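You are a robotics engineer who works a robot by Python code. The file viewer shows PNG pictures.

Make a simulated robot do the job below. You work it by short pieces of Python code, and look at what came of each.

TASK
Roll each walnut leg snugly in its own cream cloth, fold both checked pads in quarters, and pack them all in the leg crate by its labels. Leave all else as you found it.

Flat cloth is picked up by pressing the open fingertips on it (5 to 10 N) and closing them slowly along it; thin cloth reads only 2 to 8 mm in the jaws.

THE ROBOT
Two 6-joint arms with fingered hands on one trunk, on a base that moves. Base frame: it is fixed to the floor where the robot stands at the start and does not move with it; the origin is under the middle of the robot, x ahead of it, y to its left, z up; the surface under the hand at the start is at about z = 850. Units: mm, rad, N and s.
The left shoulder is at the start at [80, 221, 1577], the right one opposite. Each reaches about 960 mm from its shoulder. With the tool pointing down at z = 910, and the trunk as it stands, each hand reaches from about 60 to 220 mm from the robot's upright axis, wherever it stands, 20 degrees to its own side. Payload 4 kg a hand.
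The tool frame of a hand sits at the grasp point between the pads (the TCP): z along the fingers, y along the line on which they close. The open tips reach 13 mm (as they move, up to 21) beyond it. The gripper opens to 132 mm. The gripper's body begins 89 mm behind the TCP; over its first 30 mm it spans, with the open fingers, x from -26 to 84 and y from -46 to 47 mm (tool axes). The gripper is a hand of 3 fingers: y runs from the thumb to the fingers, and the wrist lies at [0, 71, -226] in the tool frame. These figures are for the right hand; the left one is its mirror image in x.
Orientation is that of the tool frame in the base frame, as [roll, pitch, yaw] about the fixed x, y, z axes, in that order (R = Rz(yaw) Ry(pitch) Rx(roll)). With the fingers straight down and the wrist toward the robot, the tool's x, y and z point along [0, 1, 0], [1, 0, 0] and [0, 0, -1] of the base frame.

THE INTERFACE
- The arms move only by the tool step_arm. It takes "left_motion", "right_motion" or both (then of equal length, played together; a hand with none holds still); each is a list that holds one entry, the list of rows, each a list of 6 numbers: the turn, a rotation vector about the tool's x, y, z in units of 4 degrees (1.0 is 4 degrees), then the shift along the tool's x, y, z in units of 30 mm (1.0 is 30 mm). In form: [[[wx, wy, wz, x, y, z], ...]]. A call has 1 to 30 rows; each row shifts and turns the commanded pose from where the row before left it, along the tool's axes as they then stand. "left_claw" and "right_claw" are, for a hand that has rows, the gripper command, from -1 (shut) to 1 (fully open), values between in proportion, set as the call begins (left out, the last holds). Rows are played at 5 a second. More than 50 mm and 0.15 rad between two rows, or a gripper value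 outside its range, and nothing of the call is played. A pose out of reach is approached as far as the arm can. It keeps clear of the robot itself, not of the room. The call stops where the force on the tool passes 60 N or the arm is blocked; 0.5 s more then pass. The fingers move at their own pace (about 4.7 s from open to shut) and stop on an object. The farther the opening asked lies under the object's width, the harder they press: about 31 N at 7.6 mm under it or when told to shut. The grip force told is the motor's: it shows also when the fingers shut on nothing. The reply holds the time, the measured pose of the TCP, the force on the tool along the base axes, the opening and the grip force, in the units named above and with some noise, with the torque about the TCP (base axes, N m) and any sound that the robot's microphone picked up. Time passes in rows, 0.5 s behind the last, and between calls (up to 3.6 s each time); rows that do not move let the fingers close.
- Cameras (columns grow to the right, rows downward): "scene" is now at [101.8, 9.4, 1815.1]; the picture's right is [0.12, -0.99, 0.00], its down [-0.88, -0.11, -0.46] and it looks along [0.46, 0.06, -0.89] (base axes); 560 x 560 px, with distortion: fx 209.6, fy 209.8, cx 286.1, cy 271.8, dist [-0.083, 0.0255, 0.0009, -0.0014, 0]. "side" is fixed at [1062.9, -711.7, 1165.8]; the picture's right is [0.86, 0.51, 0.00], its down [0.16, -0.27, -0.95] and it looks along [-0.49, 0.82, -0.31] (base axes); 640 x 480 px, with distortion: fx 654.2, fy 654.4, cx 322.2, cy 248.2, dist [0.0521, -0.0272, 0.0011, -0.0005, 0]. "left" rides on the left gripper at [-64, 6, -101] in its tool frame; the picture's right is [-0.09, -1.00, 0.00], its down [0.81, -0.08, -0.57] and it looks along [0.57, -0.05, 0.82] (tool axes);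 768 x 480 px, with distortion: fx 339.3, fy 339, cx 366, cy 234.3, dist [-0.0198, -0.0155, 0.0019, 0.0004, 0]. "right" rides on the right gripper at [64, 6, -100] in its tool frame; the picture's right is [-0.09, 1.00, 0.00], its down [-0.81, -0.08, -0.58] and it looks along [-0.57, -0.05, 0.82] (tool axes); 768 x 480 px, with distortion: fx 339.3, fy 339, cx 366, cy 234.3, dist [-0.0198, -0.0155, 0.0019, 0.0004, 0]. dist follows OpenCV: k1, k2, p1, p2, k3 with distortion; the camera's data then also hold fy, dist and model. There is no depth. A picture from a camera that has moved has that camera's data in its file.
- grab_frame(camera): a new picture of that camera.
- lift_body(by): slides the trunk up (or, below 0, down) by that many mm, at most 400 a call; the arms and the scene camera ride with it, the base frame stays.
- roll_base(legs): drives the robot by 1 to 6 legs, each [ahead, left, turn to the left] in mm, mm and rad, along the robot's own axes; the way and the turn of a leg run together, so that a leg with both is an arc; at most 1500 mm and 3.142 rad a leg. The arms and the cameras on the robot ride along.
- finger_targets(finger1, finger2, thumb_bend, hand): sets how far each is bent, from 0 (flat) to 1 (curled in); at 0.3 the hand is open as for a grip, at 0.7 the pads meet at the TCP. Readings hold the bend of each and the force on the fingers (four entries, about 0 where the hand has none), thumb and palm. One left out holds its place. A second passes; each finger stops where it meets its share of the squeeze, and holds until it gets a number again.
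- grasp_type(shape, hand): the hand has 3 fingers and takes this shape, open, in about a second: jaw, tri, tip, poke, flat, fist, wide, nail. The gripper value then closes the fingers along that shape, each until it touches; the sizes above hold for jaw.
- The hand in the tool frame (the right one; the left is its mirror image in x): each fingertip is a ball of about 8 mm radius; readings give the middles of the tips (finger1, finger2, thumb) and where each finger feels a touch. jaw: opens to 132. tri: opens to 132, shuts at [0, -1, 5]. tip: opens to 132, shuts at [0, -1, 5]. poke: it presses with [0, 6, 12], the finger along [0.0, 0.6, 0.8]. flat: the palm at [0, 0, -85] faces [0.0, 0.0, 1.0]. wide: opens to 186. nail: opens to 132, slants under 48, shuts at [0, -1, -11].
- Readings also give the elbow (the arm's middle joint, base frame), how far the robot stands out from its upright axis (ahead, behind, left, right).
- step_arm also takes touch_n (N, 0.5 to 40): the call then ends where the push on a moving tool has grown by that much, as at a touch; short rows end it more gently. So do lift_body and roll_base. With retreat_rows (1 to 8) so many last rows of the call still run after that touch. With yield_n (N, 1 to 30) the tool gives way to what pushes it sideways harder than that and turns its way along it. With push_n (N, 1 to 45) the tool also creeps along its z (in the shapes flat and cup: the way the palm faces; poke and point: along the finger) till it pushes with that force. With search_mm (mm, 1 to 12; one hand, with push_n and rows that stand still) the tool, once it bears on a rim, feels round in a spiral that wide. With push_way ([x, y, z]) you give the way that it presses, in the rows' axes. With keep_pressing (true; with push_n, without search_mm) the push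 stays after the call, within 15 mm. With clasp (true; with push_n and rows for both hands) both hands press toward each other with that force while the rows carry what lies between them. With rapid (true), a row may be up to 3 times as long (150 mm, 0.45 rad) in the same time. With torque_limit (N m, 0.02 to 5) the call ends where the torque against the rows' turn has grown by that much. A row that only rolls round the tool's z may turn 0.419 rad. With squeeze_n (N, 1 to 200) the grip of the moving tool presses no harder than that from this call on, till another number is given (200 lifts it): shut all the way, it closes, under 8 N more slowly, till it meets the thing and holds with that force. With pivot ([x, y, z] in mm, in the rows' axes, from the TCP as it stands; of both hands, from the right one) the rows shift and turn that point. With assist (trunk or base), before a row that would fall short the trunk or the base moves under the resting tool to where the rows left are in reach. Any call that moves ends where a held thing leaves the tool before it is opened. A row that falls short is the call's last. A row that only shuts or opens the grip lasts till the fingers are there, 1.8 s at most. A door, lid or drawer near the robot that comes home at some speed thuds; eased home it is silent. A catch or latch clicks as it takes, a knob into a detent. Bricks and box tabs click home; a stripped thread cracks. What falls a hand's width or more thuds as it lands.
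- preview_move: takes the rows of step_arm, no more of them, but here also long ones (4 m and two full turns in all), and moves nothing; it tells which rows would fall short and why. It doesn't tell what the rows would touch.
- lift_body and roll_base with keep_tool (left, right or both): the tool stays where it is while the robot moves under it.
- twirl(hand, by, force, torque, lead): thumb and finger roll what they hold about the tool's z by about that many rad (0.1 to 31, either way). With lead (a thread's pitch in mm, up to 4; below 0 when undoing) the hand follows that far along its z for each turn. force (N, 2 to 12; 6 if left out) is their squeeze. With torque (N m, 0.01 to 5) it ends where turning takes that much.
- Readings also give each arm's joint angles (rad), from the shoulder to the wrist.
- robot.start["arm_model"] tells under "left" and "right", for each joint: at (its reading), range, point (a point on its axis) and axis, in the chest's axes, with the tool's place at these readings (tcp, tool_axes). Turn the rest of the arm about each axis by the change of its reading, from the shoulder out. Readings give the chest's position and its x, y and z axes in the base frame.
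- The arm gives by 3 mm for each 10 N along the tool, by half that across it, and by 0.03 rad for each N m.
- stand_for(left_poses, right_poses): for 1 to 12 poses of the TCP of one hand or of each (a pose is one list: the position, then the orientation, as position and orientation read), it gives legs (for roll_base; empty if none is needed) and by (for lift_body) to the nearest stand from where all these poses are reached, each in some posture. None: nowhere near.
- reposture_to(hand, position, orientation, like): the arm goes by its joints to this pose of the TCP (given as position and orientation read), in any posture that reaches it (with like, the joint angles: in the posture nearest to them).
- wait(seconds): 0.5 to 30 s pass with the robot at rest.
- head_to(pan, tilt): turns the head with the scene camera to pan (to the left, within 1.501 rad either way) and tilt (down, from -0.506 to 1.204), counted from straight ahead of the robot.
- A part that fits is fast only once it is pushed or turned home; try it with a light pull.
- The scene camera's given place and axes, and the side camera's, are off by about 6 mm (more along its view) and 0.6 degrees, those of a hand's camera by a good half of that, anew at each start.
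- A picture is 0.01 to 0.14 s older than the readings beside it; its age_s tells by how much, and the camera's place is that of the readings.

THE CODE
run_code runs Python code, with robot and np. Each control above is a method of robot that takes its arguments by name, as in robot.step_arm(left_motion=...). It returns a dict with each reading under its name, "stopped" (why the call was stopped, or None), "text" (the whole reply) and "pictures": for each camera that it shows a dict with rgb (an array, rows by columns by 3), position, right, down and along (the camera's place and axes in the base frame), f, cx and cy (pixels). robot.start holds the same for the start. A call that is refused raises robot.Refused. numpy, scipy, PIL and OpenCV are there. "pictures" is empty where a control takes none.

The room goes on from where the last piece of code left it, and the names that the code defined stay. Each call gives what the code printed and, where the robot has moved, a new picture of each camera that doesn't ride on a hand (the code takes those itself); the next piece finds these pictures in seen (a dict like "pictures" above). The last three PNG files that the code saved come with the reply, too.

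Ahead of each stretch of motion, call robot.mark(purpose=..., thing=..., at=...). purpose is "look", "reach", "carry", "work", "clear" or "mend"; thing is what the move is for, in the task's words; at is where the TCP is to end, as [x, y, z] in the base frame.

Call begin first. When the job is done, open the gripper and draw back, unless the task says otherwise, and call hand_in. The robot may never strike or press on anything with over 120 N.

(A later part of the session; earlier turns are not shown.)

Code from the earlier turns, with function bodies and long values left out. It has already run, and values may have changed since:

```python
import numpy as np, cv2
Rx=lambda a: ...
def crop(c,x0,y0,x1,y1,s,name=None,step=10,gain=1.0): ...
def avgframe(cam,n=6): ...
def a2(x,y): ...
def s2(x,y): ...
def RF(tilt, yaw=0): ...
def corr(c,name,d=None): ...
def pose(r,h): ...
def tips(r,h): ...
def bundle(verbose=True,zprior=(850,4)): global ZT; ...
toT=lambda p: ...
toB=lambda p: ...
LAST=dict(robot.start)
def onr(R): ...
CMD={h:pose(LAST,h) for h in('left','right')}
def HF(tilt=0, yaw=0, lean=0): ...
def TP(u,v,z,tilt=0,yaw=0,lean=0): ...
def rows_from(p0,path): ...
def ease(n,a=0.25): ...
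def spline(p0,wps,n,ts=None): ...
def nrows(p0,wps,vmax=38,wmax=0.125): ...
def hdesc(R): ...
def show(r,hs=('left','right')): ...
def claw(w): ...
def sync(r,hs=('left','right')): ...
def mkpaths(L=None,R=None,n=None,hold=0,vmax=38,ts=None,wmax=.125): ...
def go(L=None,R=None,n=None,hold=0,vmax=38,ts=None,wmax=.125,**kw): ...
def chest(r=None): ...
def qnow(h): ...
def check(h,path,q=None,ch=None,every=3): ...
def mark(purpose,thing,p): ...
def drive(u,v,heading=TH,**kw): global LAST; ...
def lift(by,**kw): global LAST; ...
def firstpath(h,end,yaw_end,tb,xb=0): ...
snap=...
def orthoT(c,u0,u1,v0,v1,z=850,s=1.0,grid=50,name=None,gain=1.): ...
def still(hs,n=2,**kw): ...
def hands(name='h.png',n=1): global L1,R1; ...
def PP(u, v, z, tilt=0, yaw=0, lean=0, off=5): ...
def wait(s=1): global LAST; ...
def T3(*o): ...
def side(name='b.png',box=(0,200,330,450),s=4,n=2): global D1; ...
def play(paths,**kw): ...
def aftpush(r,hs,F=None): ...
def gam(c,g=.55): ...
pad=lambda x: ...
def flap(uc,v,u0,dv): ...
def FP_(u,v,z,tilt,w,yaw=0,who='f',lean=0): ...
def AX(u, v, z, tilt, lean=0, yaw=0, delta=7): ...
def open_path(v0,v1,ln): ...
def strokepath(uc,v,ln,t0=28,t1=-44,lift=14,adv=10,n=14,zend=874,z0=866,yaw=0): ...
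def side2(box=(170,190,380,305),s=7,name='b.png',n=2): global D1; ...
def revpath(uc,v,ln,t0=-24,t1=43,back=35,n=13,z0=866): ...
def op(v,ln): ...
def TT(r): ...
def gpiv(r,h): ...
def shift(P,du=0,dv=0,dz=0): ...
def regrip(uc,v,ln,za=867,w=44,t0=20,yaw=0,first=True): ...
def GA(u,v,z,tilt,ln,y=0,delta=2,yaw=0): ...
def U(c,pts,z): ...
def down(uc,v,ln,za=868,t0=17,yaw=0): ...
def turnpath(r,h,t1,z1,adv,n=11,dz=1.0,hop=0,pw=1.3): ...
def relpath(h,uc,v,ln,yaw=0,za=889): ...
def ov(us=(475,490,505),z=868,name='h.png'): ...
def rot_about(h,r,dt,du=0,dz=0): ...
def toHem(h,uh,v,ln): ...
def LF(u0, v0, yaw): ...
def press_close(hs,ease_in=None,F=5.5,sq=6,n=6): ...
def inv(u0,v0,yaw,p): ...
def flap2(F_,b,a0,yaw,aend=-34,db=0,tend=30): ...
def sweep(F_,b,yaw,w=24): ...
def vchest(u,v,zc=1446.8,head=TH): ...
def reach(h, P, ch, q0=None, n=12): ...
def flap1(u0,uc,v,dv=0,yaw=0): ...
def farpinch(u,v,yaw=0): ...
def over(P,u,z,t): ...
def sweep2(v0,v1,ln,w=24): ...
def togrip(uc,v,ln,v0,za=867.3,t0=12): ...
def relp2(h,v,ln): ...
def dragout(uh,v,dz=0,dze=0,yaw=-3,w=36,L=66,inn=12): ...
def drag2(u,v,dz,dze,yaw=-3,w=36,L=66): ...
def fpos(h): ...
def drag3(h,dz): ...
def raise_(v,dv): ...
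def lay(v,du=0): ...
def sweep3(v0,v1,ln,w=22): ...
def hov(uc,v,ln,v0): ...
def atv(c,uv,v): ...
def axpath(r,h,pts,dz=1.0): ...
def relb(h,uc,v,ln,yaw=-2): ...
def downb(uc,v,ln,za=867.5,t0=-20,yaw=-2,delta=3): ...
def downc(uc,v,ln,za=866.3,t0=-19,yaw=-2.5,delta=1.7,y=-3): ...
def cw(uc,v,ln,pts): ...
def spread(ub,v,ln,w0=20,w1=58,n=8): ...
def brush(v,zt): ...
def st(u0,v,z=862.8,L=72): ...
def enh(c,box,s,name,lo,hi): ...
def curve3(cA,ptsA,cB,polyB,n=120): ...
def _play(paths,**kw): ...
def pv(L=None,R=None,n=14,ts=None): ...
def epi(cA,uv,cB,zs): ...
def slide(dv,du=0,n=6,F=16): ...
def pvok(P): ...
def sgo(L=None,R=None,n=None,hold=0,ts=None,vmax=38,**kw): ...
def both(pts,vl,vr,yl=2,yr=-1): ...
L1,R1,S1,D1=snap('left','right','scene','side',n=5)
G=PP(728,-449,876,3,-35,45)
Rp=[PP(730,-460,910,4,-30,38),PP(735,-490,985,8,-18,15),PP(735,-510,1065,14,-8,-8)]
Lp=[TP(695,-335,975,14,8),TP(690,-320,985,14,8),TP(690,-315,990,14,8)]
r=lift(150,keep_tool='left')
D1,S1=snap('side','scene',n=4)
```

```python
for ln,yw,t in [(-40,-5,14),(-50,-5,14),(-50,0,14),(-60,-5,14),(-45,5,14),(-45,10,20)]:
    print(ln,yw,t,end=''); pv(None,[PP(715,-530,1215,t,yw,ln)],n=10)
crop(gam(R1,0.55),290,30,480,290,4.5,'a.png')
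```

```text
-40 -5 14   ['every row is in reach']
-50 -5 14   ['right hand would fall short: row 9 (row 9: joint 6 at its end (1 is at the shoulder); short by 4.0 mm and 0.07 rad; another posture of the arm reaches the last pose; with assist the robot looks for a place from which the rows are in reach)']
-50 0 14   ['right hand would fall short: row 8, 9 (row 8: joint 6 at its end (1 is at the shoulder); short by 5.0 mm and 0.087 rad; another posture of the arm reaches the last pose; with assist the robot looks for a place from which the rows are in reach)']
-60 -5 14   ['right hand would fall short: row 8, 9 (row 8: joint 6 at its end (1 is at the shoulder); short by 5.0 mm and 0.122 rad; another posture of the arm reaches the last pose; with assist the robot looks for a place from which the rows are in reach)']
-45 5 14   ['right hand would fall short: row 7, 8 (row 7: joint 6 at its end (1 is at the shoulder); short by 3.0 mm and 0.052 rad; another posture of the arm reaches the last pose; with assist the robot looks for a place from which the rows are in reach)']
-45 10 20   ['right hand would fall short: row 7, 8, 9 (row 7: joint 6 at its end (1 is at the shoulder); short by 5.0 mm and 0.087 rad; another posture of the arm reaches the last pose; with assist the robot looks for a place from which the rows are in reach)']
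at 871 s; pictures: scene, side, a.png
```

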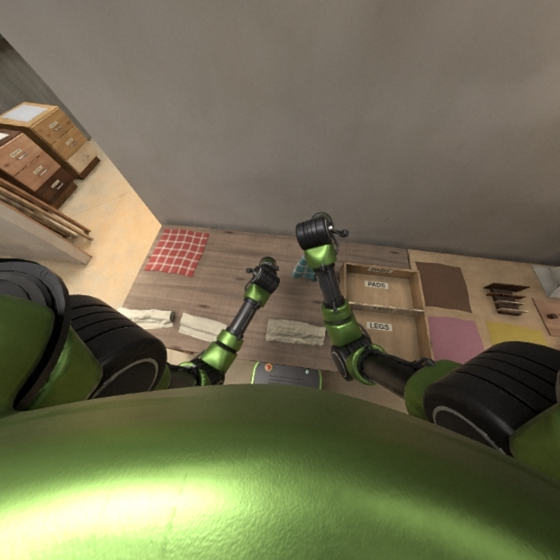

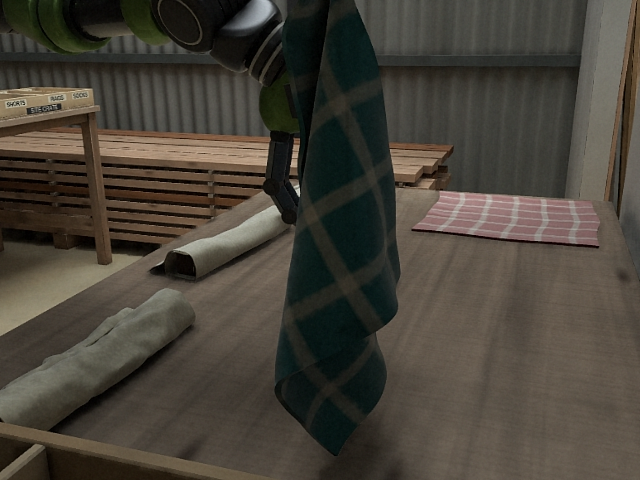

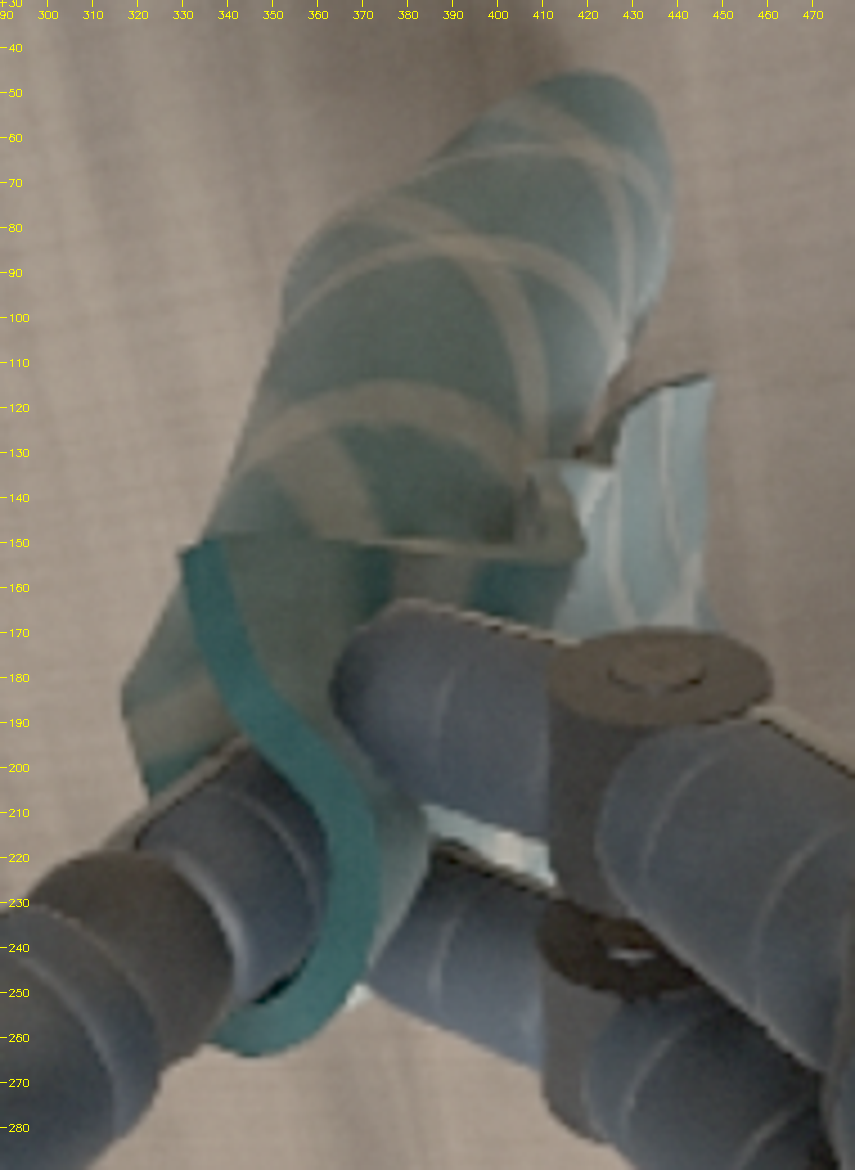

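```python
Lp=PP(735,-375,985,10,4,-35); Rp=PP(700,-540,1225,14,-5,-42)
mark('reach','teal checked pad',Lp)
r=sgo(Lp,Rp,n=12,hold=4,lw=40)
hands('h.png',2)
D1,S1=snap('side','scene',n=2)
crop(gam(D1,0.55),160,0,450,480,2.6,'a.png')
```

```text
t 874.7 stopped None
  left [ 734.3 -372.1  990. ] tilt,yaw,lean [ 12.4   4.  -34.9] err [0.4 0.1 1. ] F [-0.3 -0.1 -1.8] w 39.8 g 0.1 ff [0.0, 0.1, 0.0, 0.0, 0.0, 0.0]
  right [ 701.1 -532.1 1224.2] tilt,yaw,lean [ 19.   -6.5 -39.5] err [ 2.   4.5 -4.4] F [ 0.4 -0.8  1.4] w 0.0 g 12.0 ff [0.0, 0.0, 0.0, 0.1, 0.0, 0.1]
   ['left_mean force: [-0.17, -0.15, -1.85]', 'right_mean force: [0.97, -0.88, 1.28]', "left joints allow a turn about the tool's z of: [0.0, -6.109]", "right joints allow a turn about the tool's z of: [1.222, 0.0]"]
at 875 s; pictures: scene, side, h.png, a.png
```

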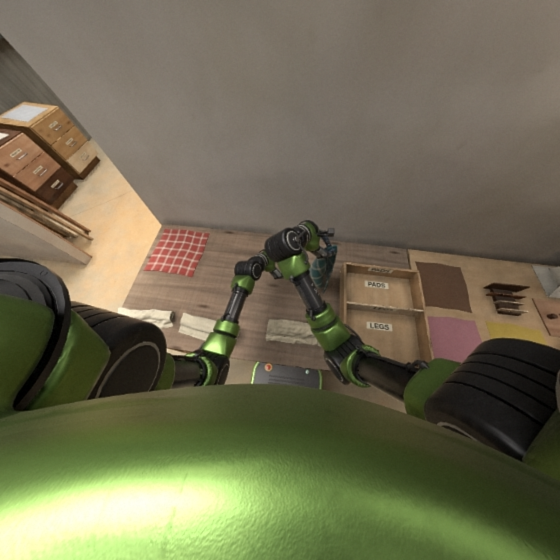

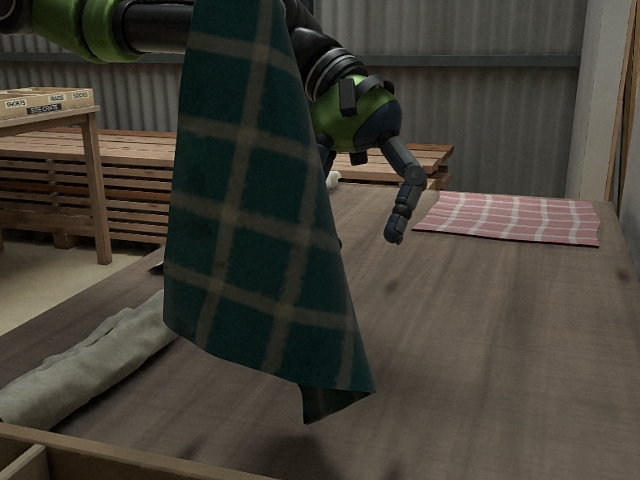

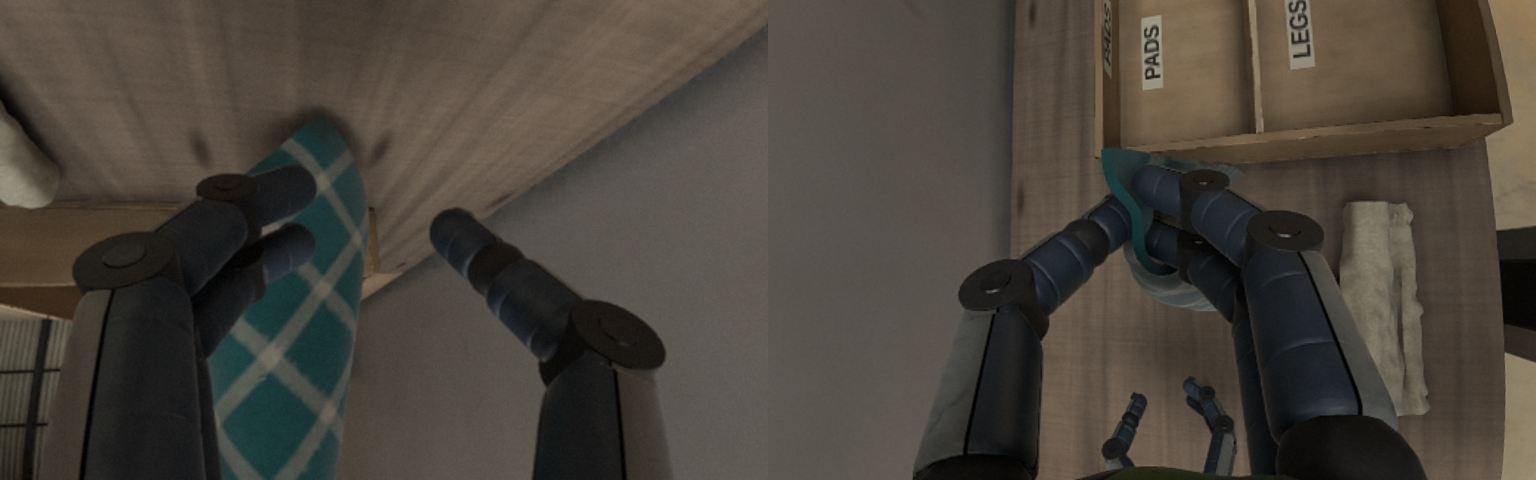

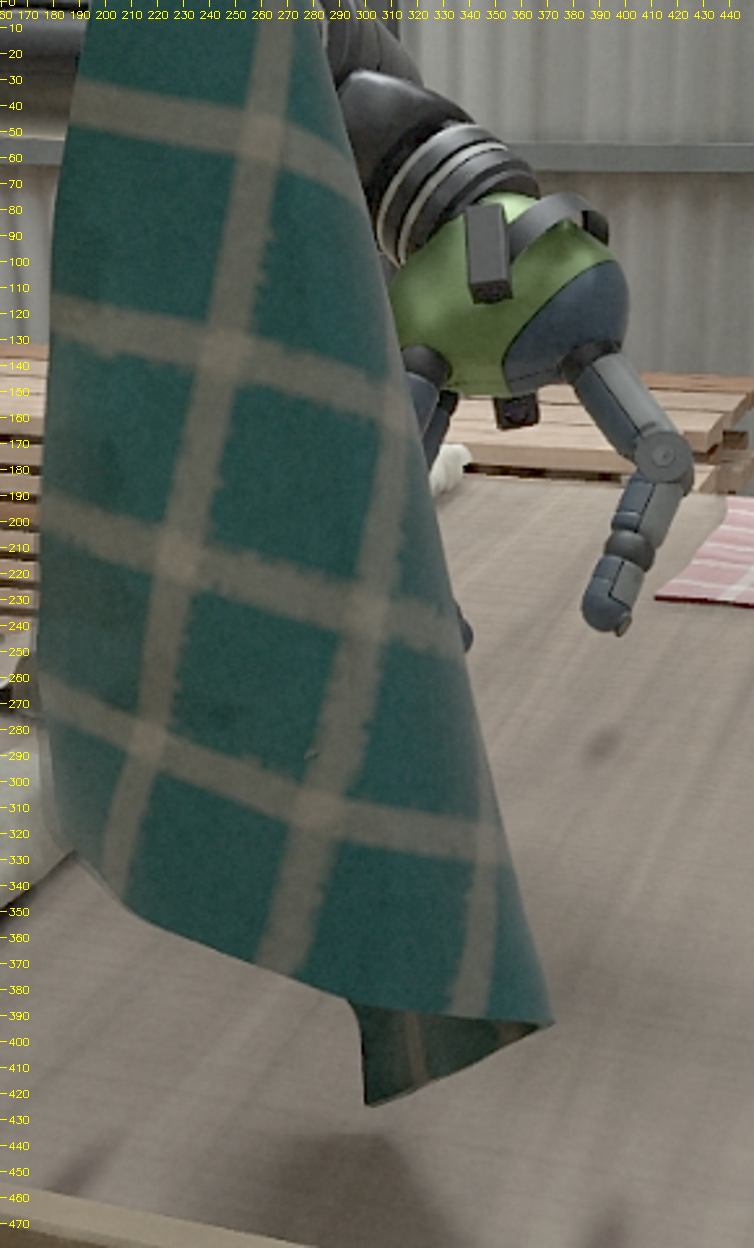

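```python
hands('h.png',2)
D1,S1=snap('side','scene',n=3)
crop(gam(D1,0.55),130,0,450,480,2.4,'a.png')
crop(gam(S1,0.6),290,210,360,300,13,'b.png')
```

```text
at 878 s; pictures: h.png, a.png, b.png
```

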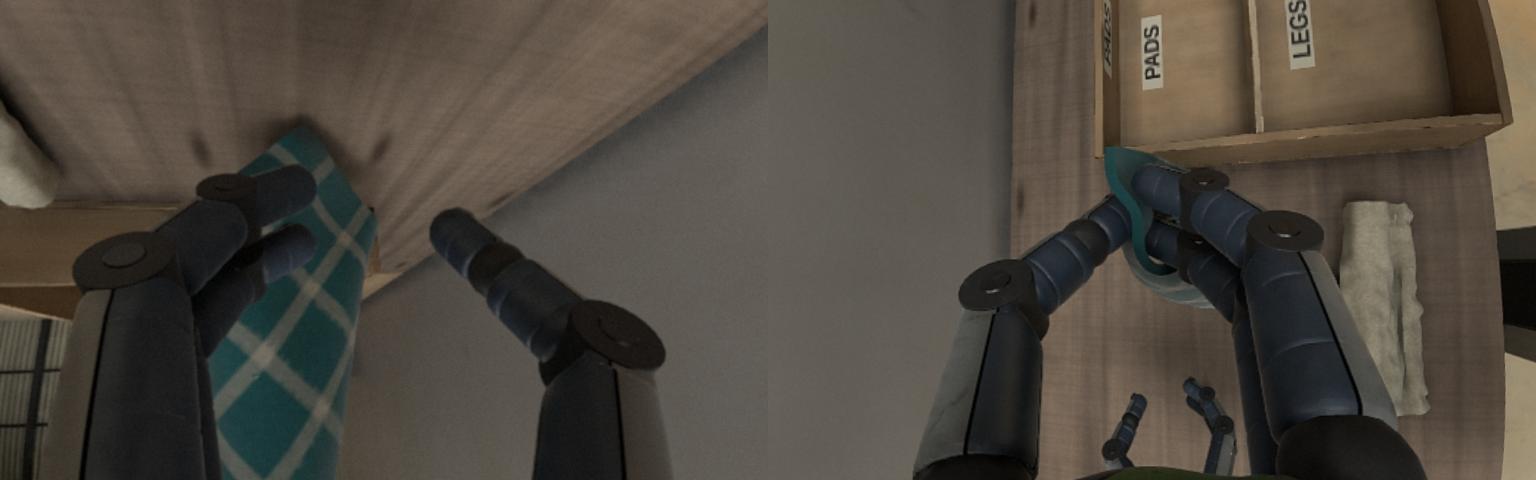

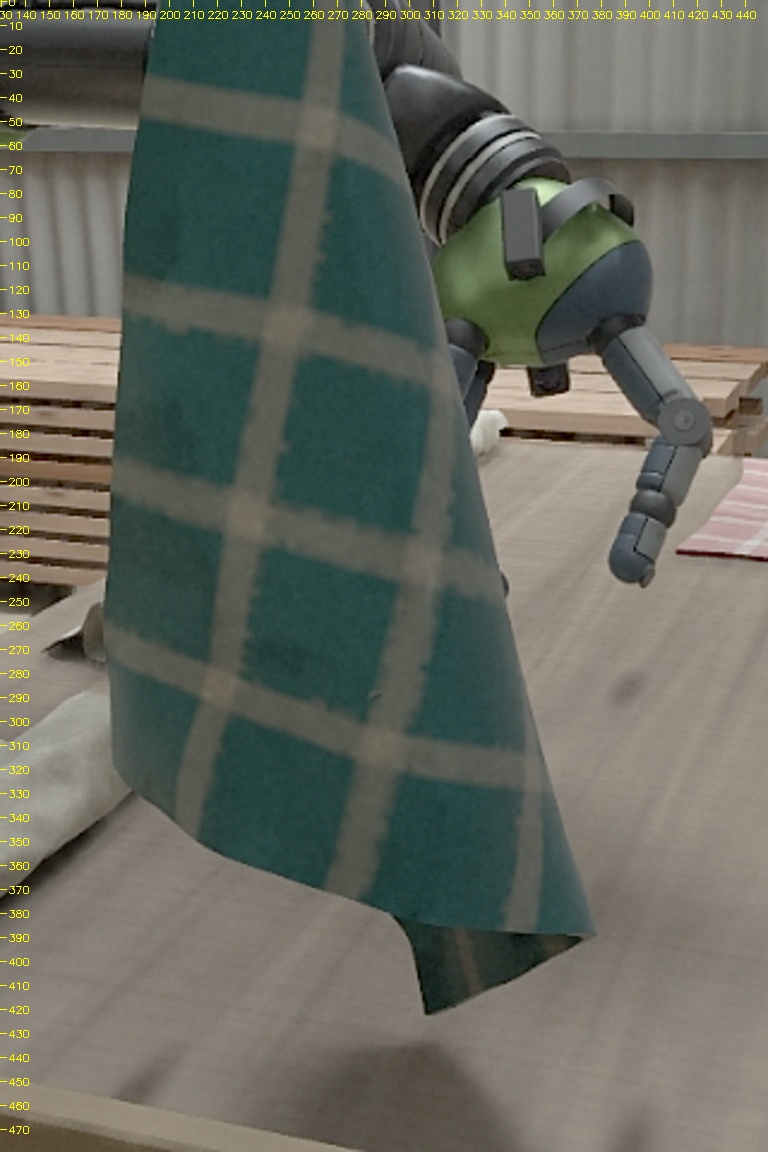

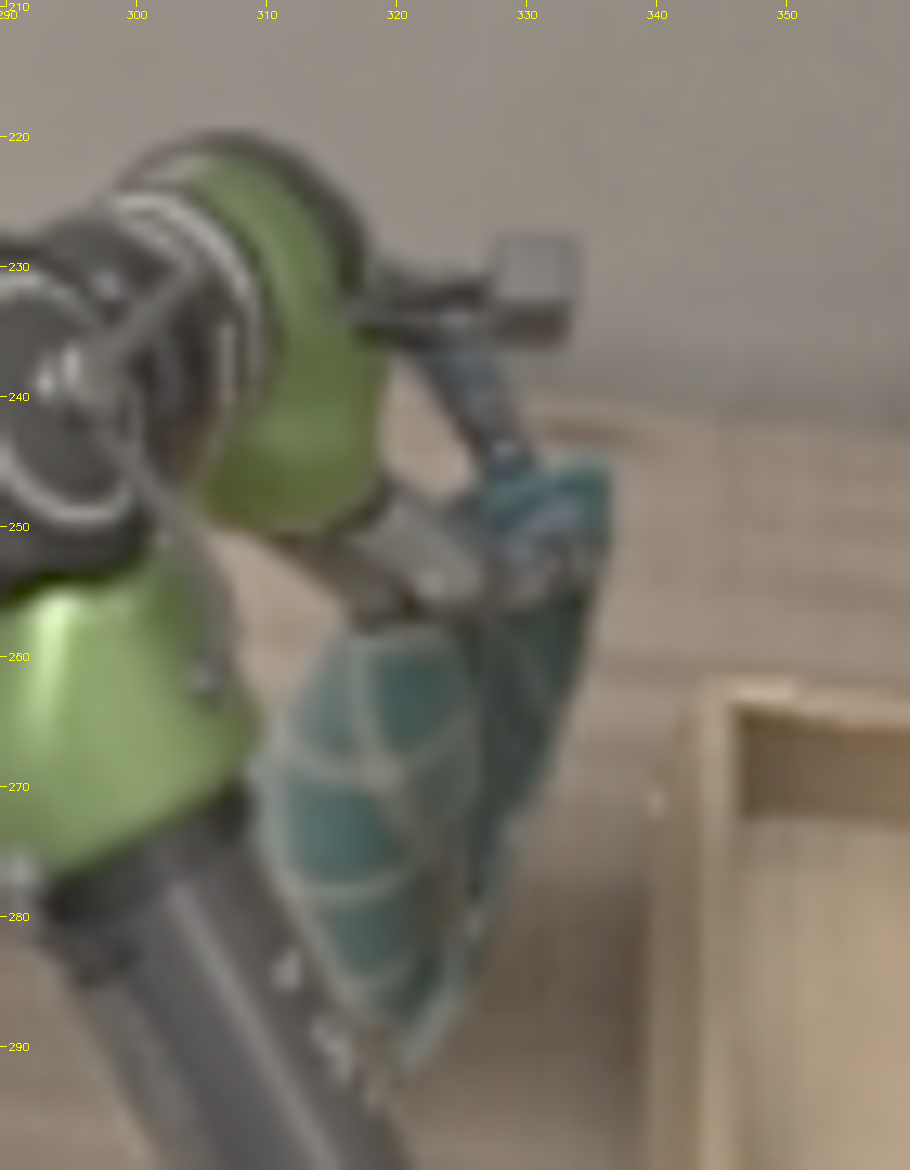

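```python
sync(wait(0.5)) if 0 else None
print(LAST.keys() if hasattr(LAST,'keys') and 0 else '')
for Rp,Lp in [(PP(730,-490,1230,10,-45,-30),PP(655,-400,995,0,50,-45)),(PP(730,-490,1225,10,-60,-20),PP(660,-395,995,0,45,-45)),(PP(730,-490,1225,15,-75,-10),PP(680,-385,995,0,35,-45))]:
    pv([PP(690,-365,995,5,25,-40),Lp],[Rp],n=14)
print('C',T3((L1,(301,126)),(D1,(307,422))),'fold',T3((L1,(375,215)),(D1,(378,389))))
```

```text
['every row is in reach']
   ['right hand would fall short: row 11, 12 (row 11: joint 5 at its end (1 is at the shoulder); short by 3.0 mm and 0.052 rad; no clear posture reaches the last pose from here; it does with the base -71.0 mm ahead and 71.0 to the left; it does with the tool turned by [-0.175, -0.175, 0.087] rad about the base axes; with assist the robot looks for a place from which the rows are in reach)']
   ['right hand would fall short: row 10, 11, 12, 13 (row 10: joint 5 at its end (1 is at the shoulder); short by 3.0 mm and 0.07 rad; no clear posture reaches the last pose from here; it does with the base 0.0 mm ahead and 200.0 to the left; it does with the tool turned by [0.244, -0.436, 0.122] rad about the base axes; with assist the robot looks for a place from which the rows are in reach)']
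C (array([ 722. , -486.8,  860.4]), array([0.9, 0.9])) fold (array([ 786.4, -519.5,  920.1]), array([0.6, 0.6]))
at 878 s; pictures: scene, side
```

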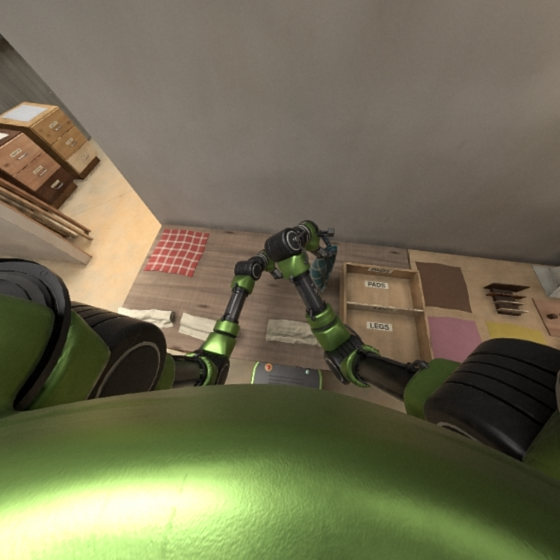

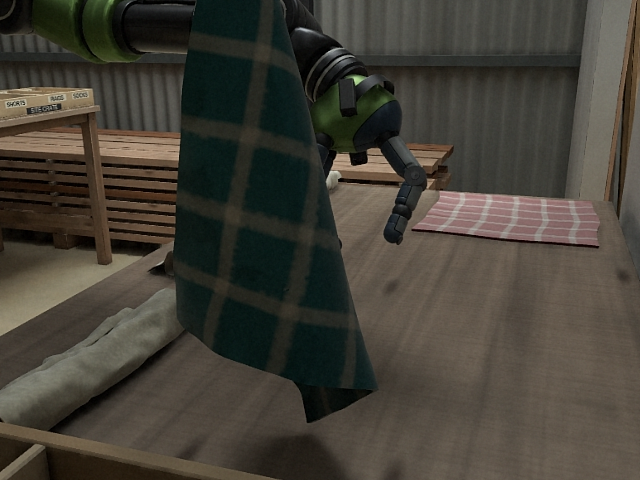

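```python
Rp=PP(735,-500,1238,10,-45,-30); Lp=[PP(690,-362,992,5,25,-40),PP(640,-395,985,0,50,-45)]
mark('reach','teal checked pad',Lp[-1])
r=sgo(Lp,[Rp],n=15,hold=5)
hands('h.png',1)
```

```text
t 883.4 stopped None
  left [ 637.2 -392.8  988.8] tilt,yaw,lean [  0.4  49.7 -45.4] err [-0.1 -0.1  0.3] F [-1.  -0.4 -2.2] w 39.8 g 0.1 ff [0.0, 0.0, 0.0, 0.0, 0.0, 0.0]
  right [ 737.4 -496.  1241.4] tilt,yaw,lean [  9.9 -45.  -27.9] err [ 1.2  1.7 -0.9] F [ 0.5 -0.5 -0.3] w 0.0 g 12.4 ff [0.0, 0.0, 0.1, 0.0, 0.0, 0.0]
   ['left_mean force: [-0.55, -0.01, -2.42]', 'right_mean force: [0.68, -0.81, 0.23]', "left joints allow a turn about the tool's z of: [0.698, -5.061]", "right joints allow a turn about the tool's z of: [0.0, -0.524]"]
at 883 s; pictures: scene, side, h.png
```

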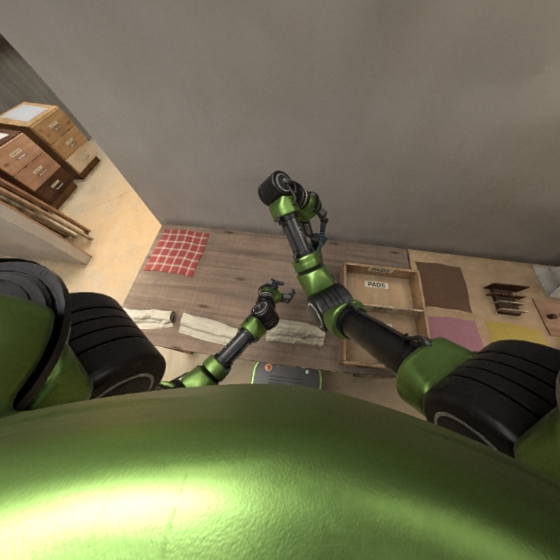

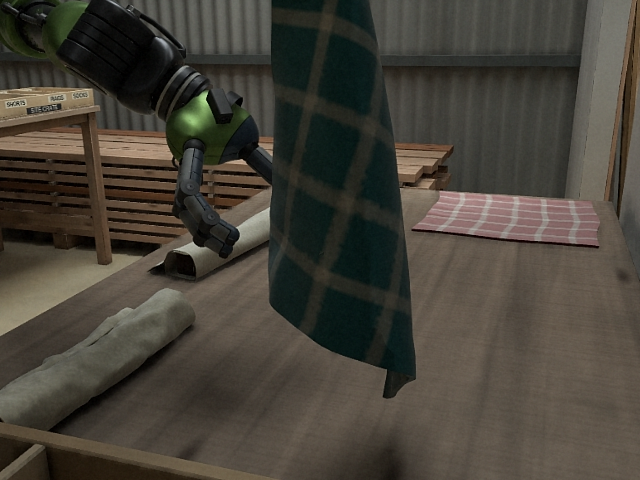

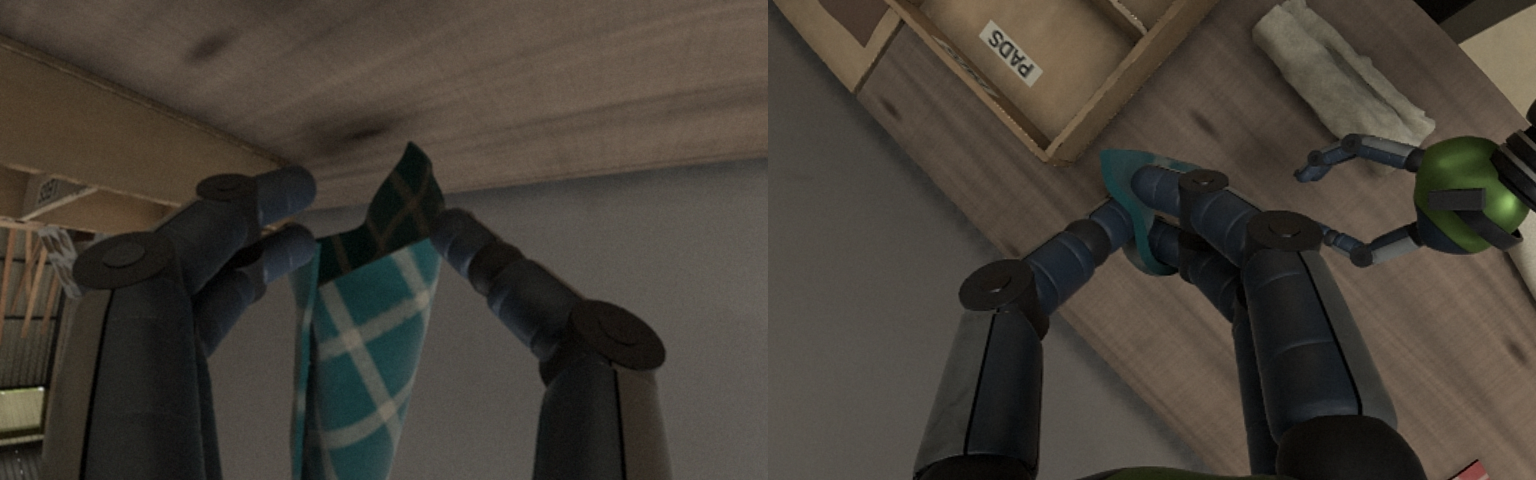

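```python
hands('h.png',2)
D1,S1=snap('side','scene',n=2)
crop(gam(D1,0.55),160,0,480,480,2.4,'a.png')
crop(gam(S1,0.6),270,210,350,305,12,'b.png')
```

```text
at 884 s; pictures: h.png, a.png, b.png
```

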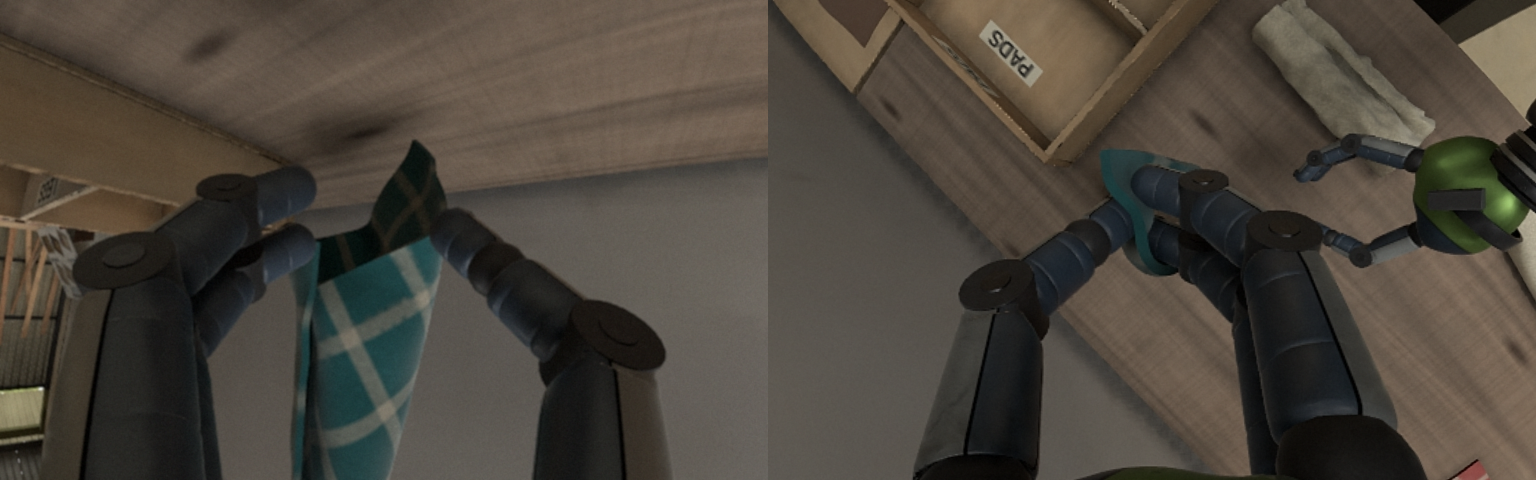

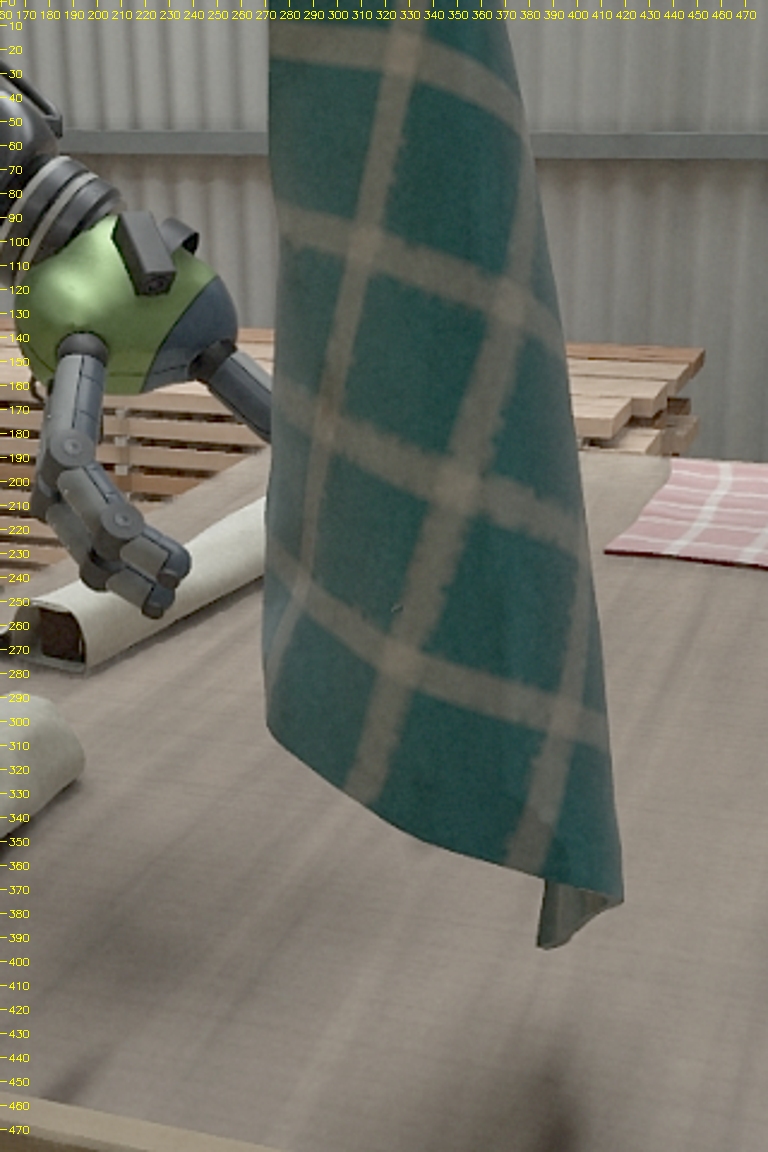

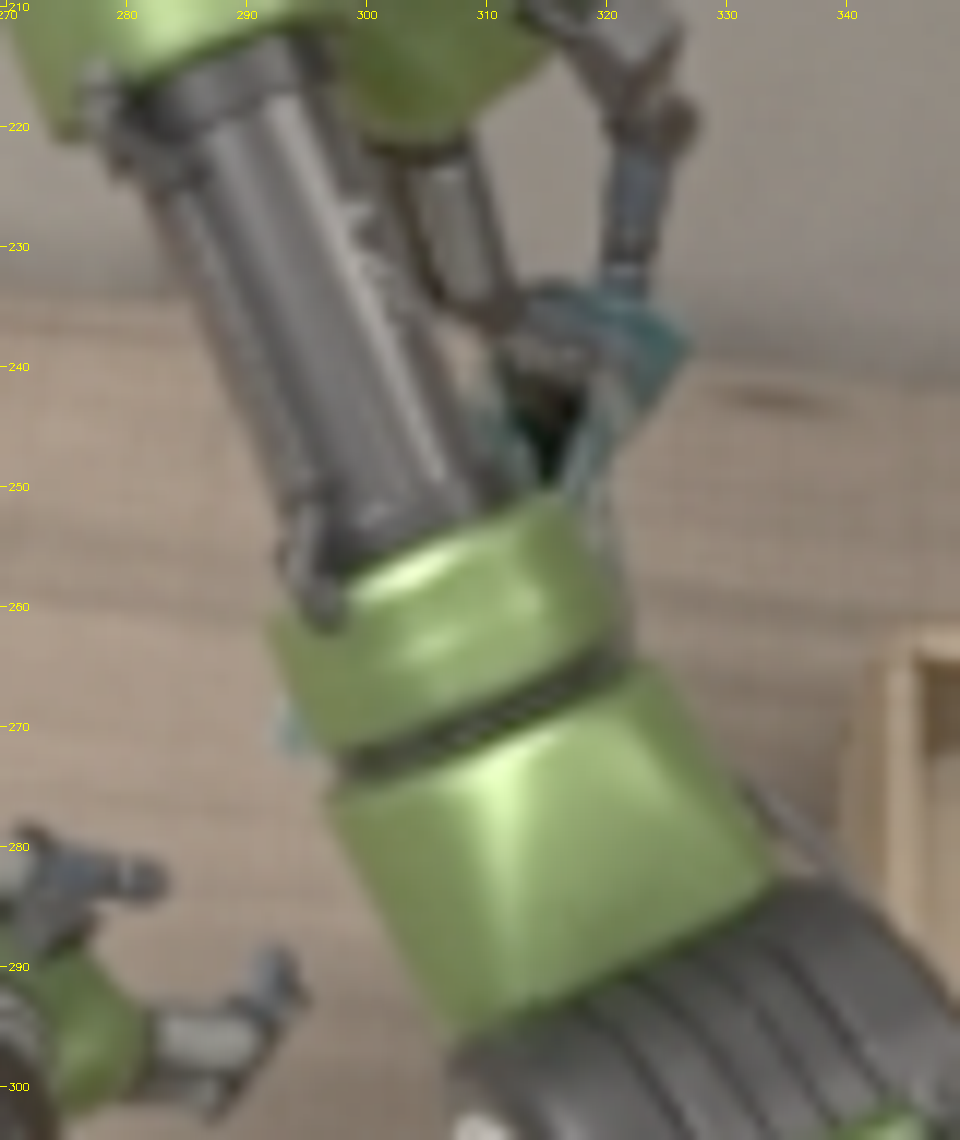

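```python
crop(gam(L1,0.55),270,200,450,480,4,'a.png')
print('D',T3((L1,(318,240)),(D1,(272,305))))
for uv,q in [((312,290),(270,262)),((305,350),(272,205)),((301,420),(274,150))]:
    best=min(((T3((L1,uv),(D1,(np.interp(y,[100,160,200,260,300],[275,273,272,270,271]),y)))) for y in range(100,305,2)),key=lambda t:t[1][0])
    print(uv,best)
```

```text
D (array([ 705.3, -495.6,  971.4]), array([9.1, 9.1]))
(312, 290) (array([ 687.2, -468.5, 1010.6]), array([0.1, 0.1]))
(305, 350) (array([ 691.8, -474.3, 1045.7]), array([0.3, 0.3]))
(301, 420) (array([ 695.6, -476.6, 1085.6]), array([0.3, 0.3]))
at 884 s; pictures: a.png
```

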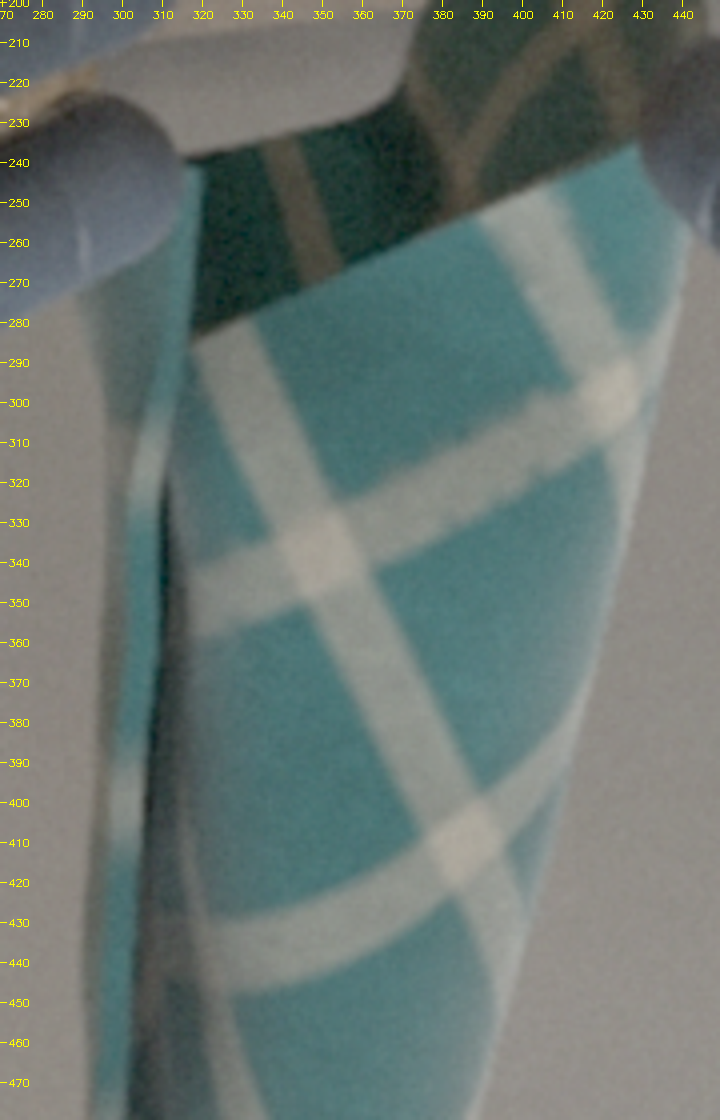

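```python
La=L1
G=PP(699,-486,993,0,40,-50); pre=shift(G,-30,38,2)
mark('reach','teal checked pad',G)
r=sgo(pre,None,n=6,hold=1,lw=30)
TT(r)
hands('h.png',2)
crop(gam(L1,0.55),270,150,480,480,3.6,'a.png')
```

```text
t 885.9 stopped None
  left [ 666.5 -445.1  999. ] tilt,yaw,lean [ -0.1  40.2 -49.9] err [-0.1 -0.   0.8] F [-0.6 -0.2 -2.1] w 28.6 g 0.1 ff [0.0, 0.1, 0.0, 0.1, 0.0, 0.1]
   ["left joints allow a turn about the tool's z of: [0.524, -5.236]"]
   tips left [[646.8, -457.6, 985.7], [656.5, -469.5, 1004.2], [687.1, -432.3, 996.4]] gap 47.2
   tips right [[724.1, -501.7, 1240.8], [740.3, -487.7, 1230.2], [741.3, -503.0, 1238.2]] gap 12.6
at 886 s; pictures: scene, side, h.png, a.png
```

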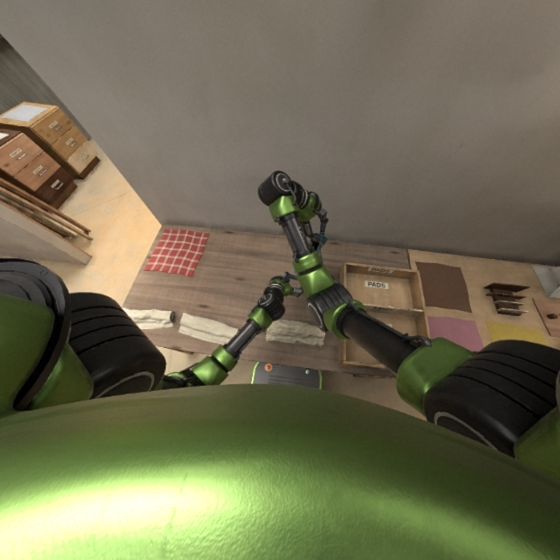

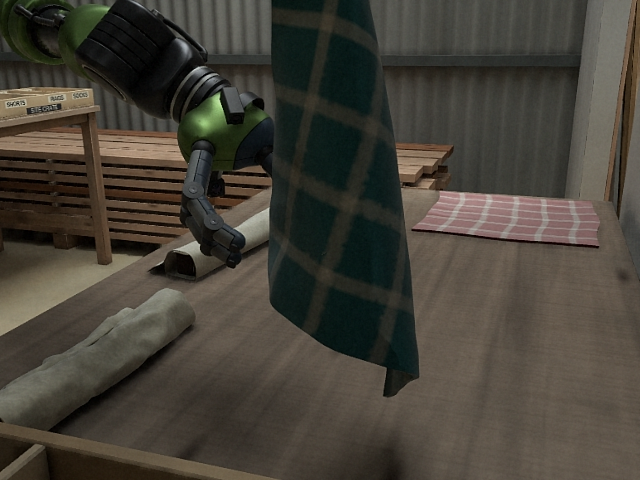

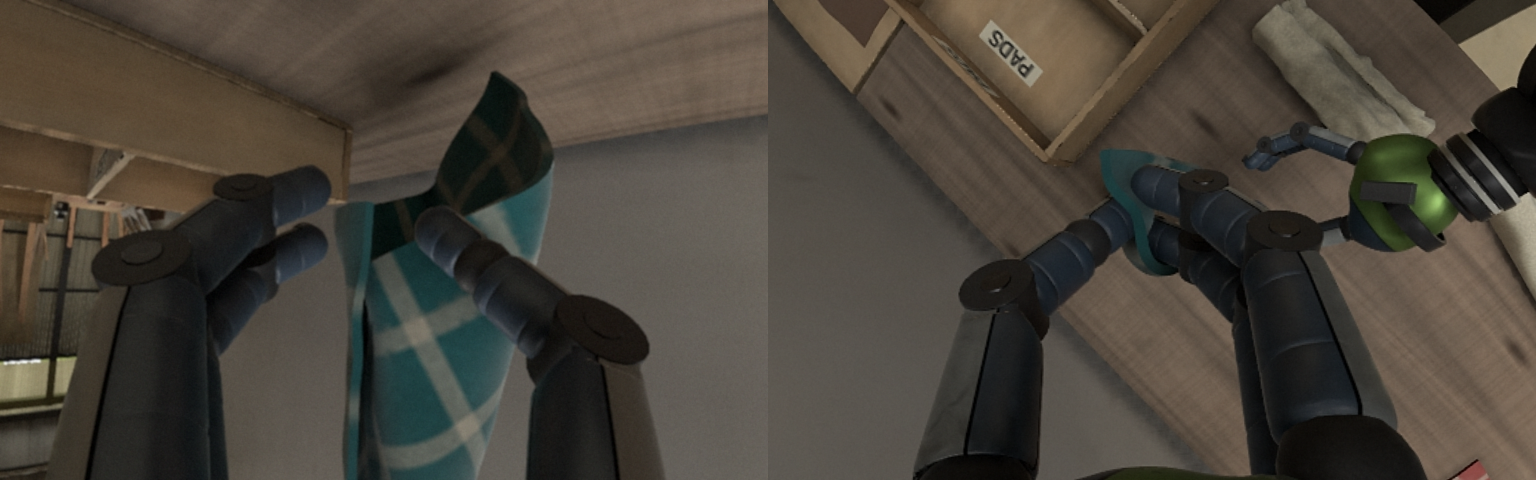

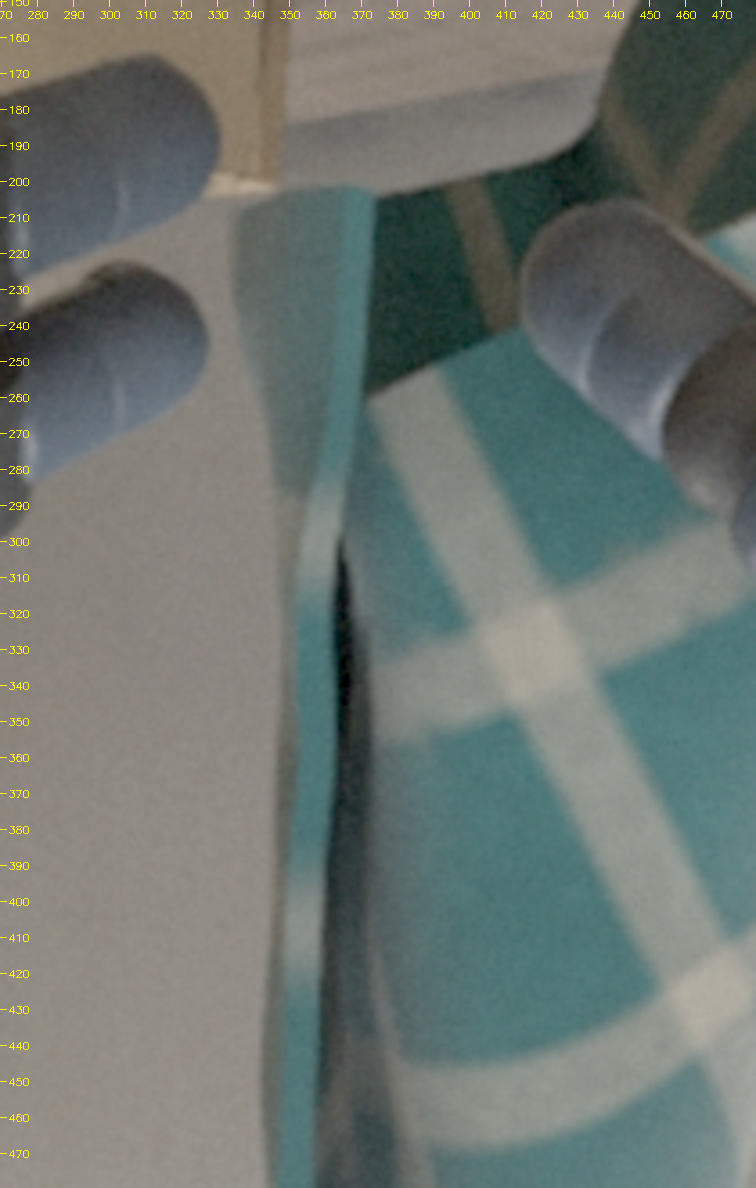

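```python
print('D',T3((La,(318,241)),(L1,(369,202))))
print('stripe1',T3((La,(308,312)),(L1,(359,299))),'stripe2',T3((La,(300,400)),(L1,(354,408))))
print('B wing cross',T3((La,(349,338)),(L1,(420,330))),T3((La,(384,411)),(L1,(466,429))),'B low',T3((La,(325,281)),(L1,(382,256))))
print(toT(L1['position']))
```

```text
D (array([ 691.7, -472.6,  981.4]), array([0.9, 0.9]))
stripe1 (array([ 654.7, -436.6, 1020.8]), array([0.5, 0.5])) stripe2 (array([ 690.6, -473.1, 1072.6]), array([0.4, 0.4]))
B wing cross (array([ 691. , -440.9, 1034. ]), array([0.7, 0.7])) (array([ 722.8, -437.2, 1076.7]), array([0.2, 0.2])) B low (array([ 732.1, -501.1, 1004. ]), array([0.5, 0.5]))
[ 585.45 -362.03 1011.41]
at 886 s; pictures: none, as the robot has not moved
```

```python
G=PP(698,-484.5,998,0,40,-66)
mark('reach','teal checked pad',G)
r=sgo([PP(679,-460,997,0,40,-62),G],None,n=7)
r=play({'left':[CMD['left']]*6},lw=0,squeeze_n=10)
TT(r)
hands('h.png',2)
```

```text
t 887.7 stopped None
  left [ 695.6 -481.2 1001.2] tilt,yaw,lean [  1.2  39.9 -66. ] err [ 0.6 -0.2  1.2] F [-0.3  0.4 -3.2] w 28.6 g 0.0 ff [0.0, 0.0, 0.1, 0.0, 0.1, 0.1]
   ["left joints allow a turn about the tool's z of: [0.175, -5.061]"]
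t 890.4 stopped None
  left [ 695.4 -481.  1001.3] tilt,yaw,lean [  1.2  39.8 -66. ] err [ 0.4 -0.   1.3] F [-0.4  0.6 -3.3] w 0.0 g 9.7 ff [0.0, 0.0, 0.0, 0.1, 0.0, 0.0]
   ['left_mean force: [-0.36, 0.45, -3.22]', 'right_mean force: [0.83, -0.55, -0.26]', "left joints allow a turn about the tool's z of: [0.175, -5.061]"]
   tips left [[692.9, -482.5, 989.0], [700.2, -491.5, 1009.9], [699.1, -481.5, 999.8]] gap 5.5
   tips right [[724.0, -501.7, 1240.9], [740.2, -487.7, 1230.3], [741.2, -503.0, 1238.3]] gap 12.6
at 891 s; pictures: scene, side, h.png
```

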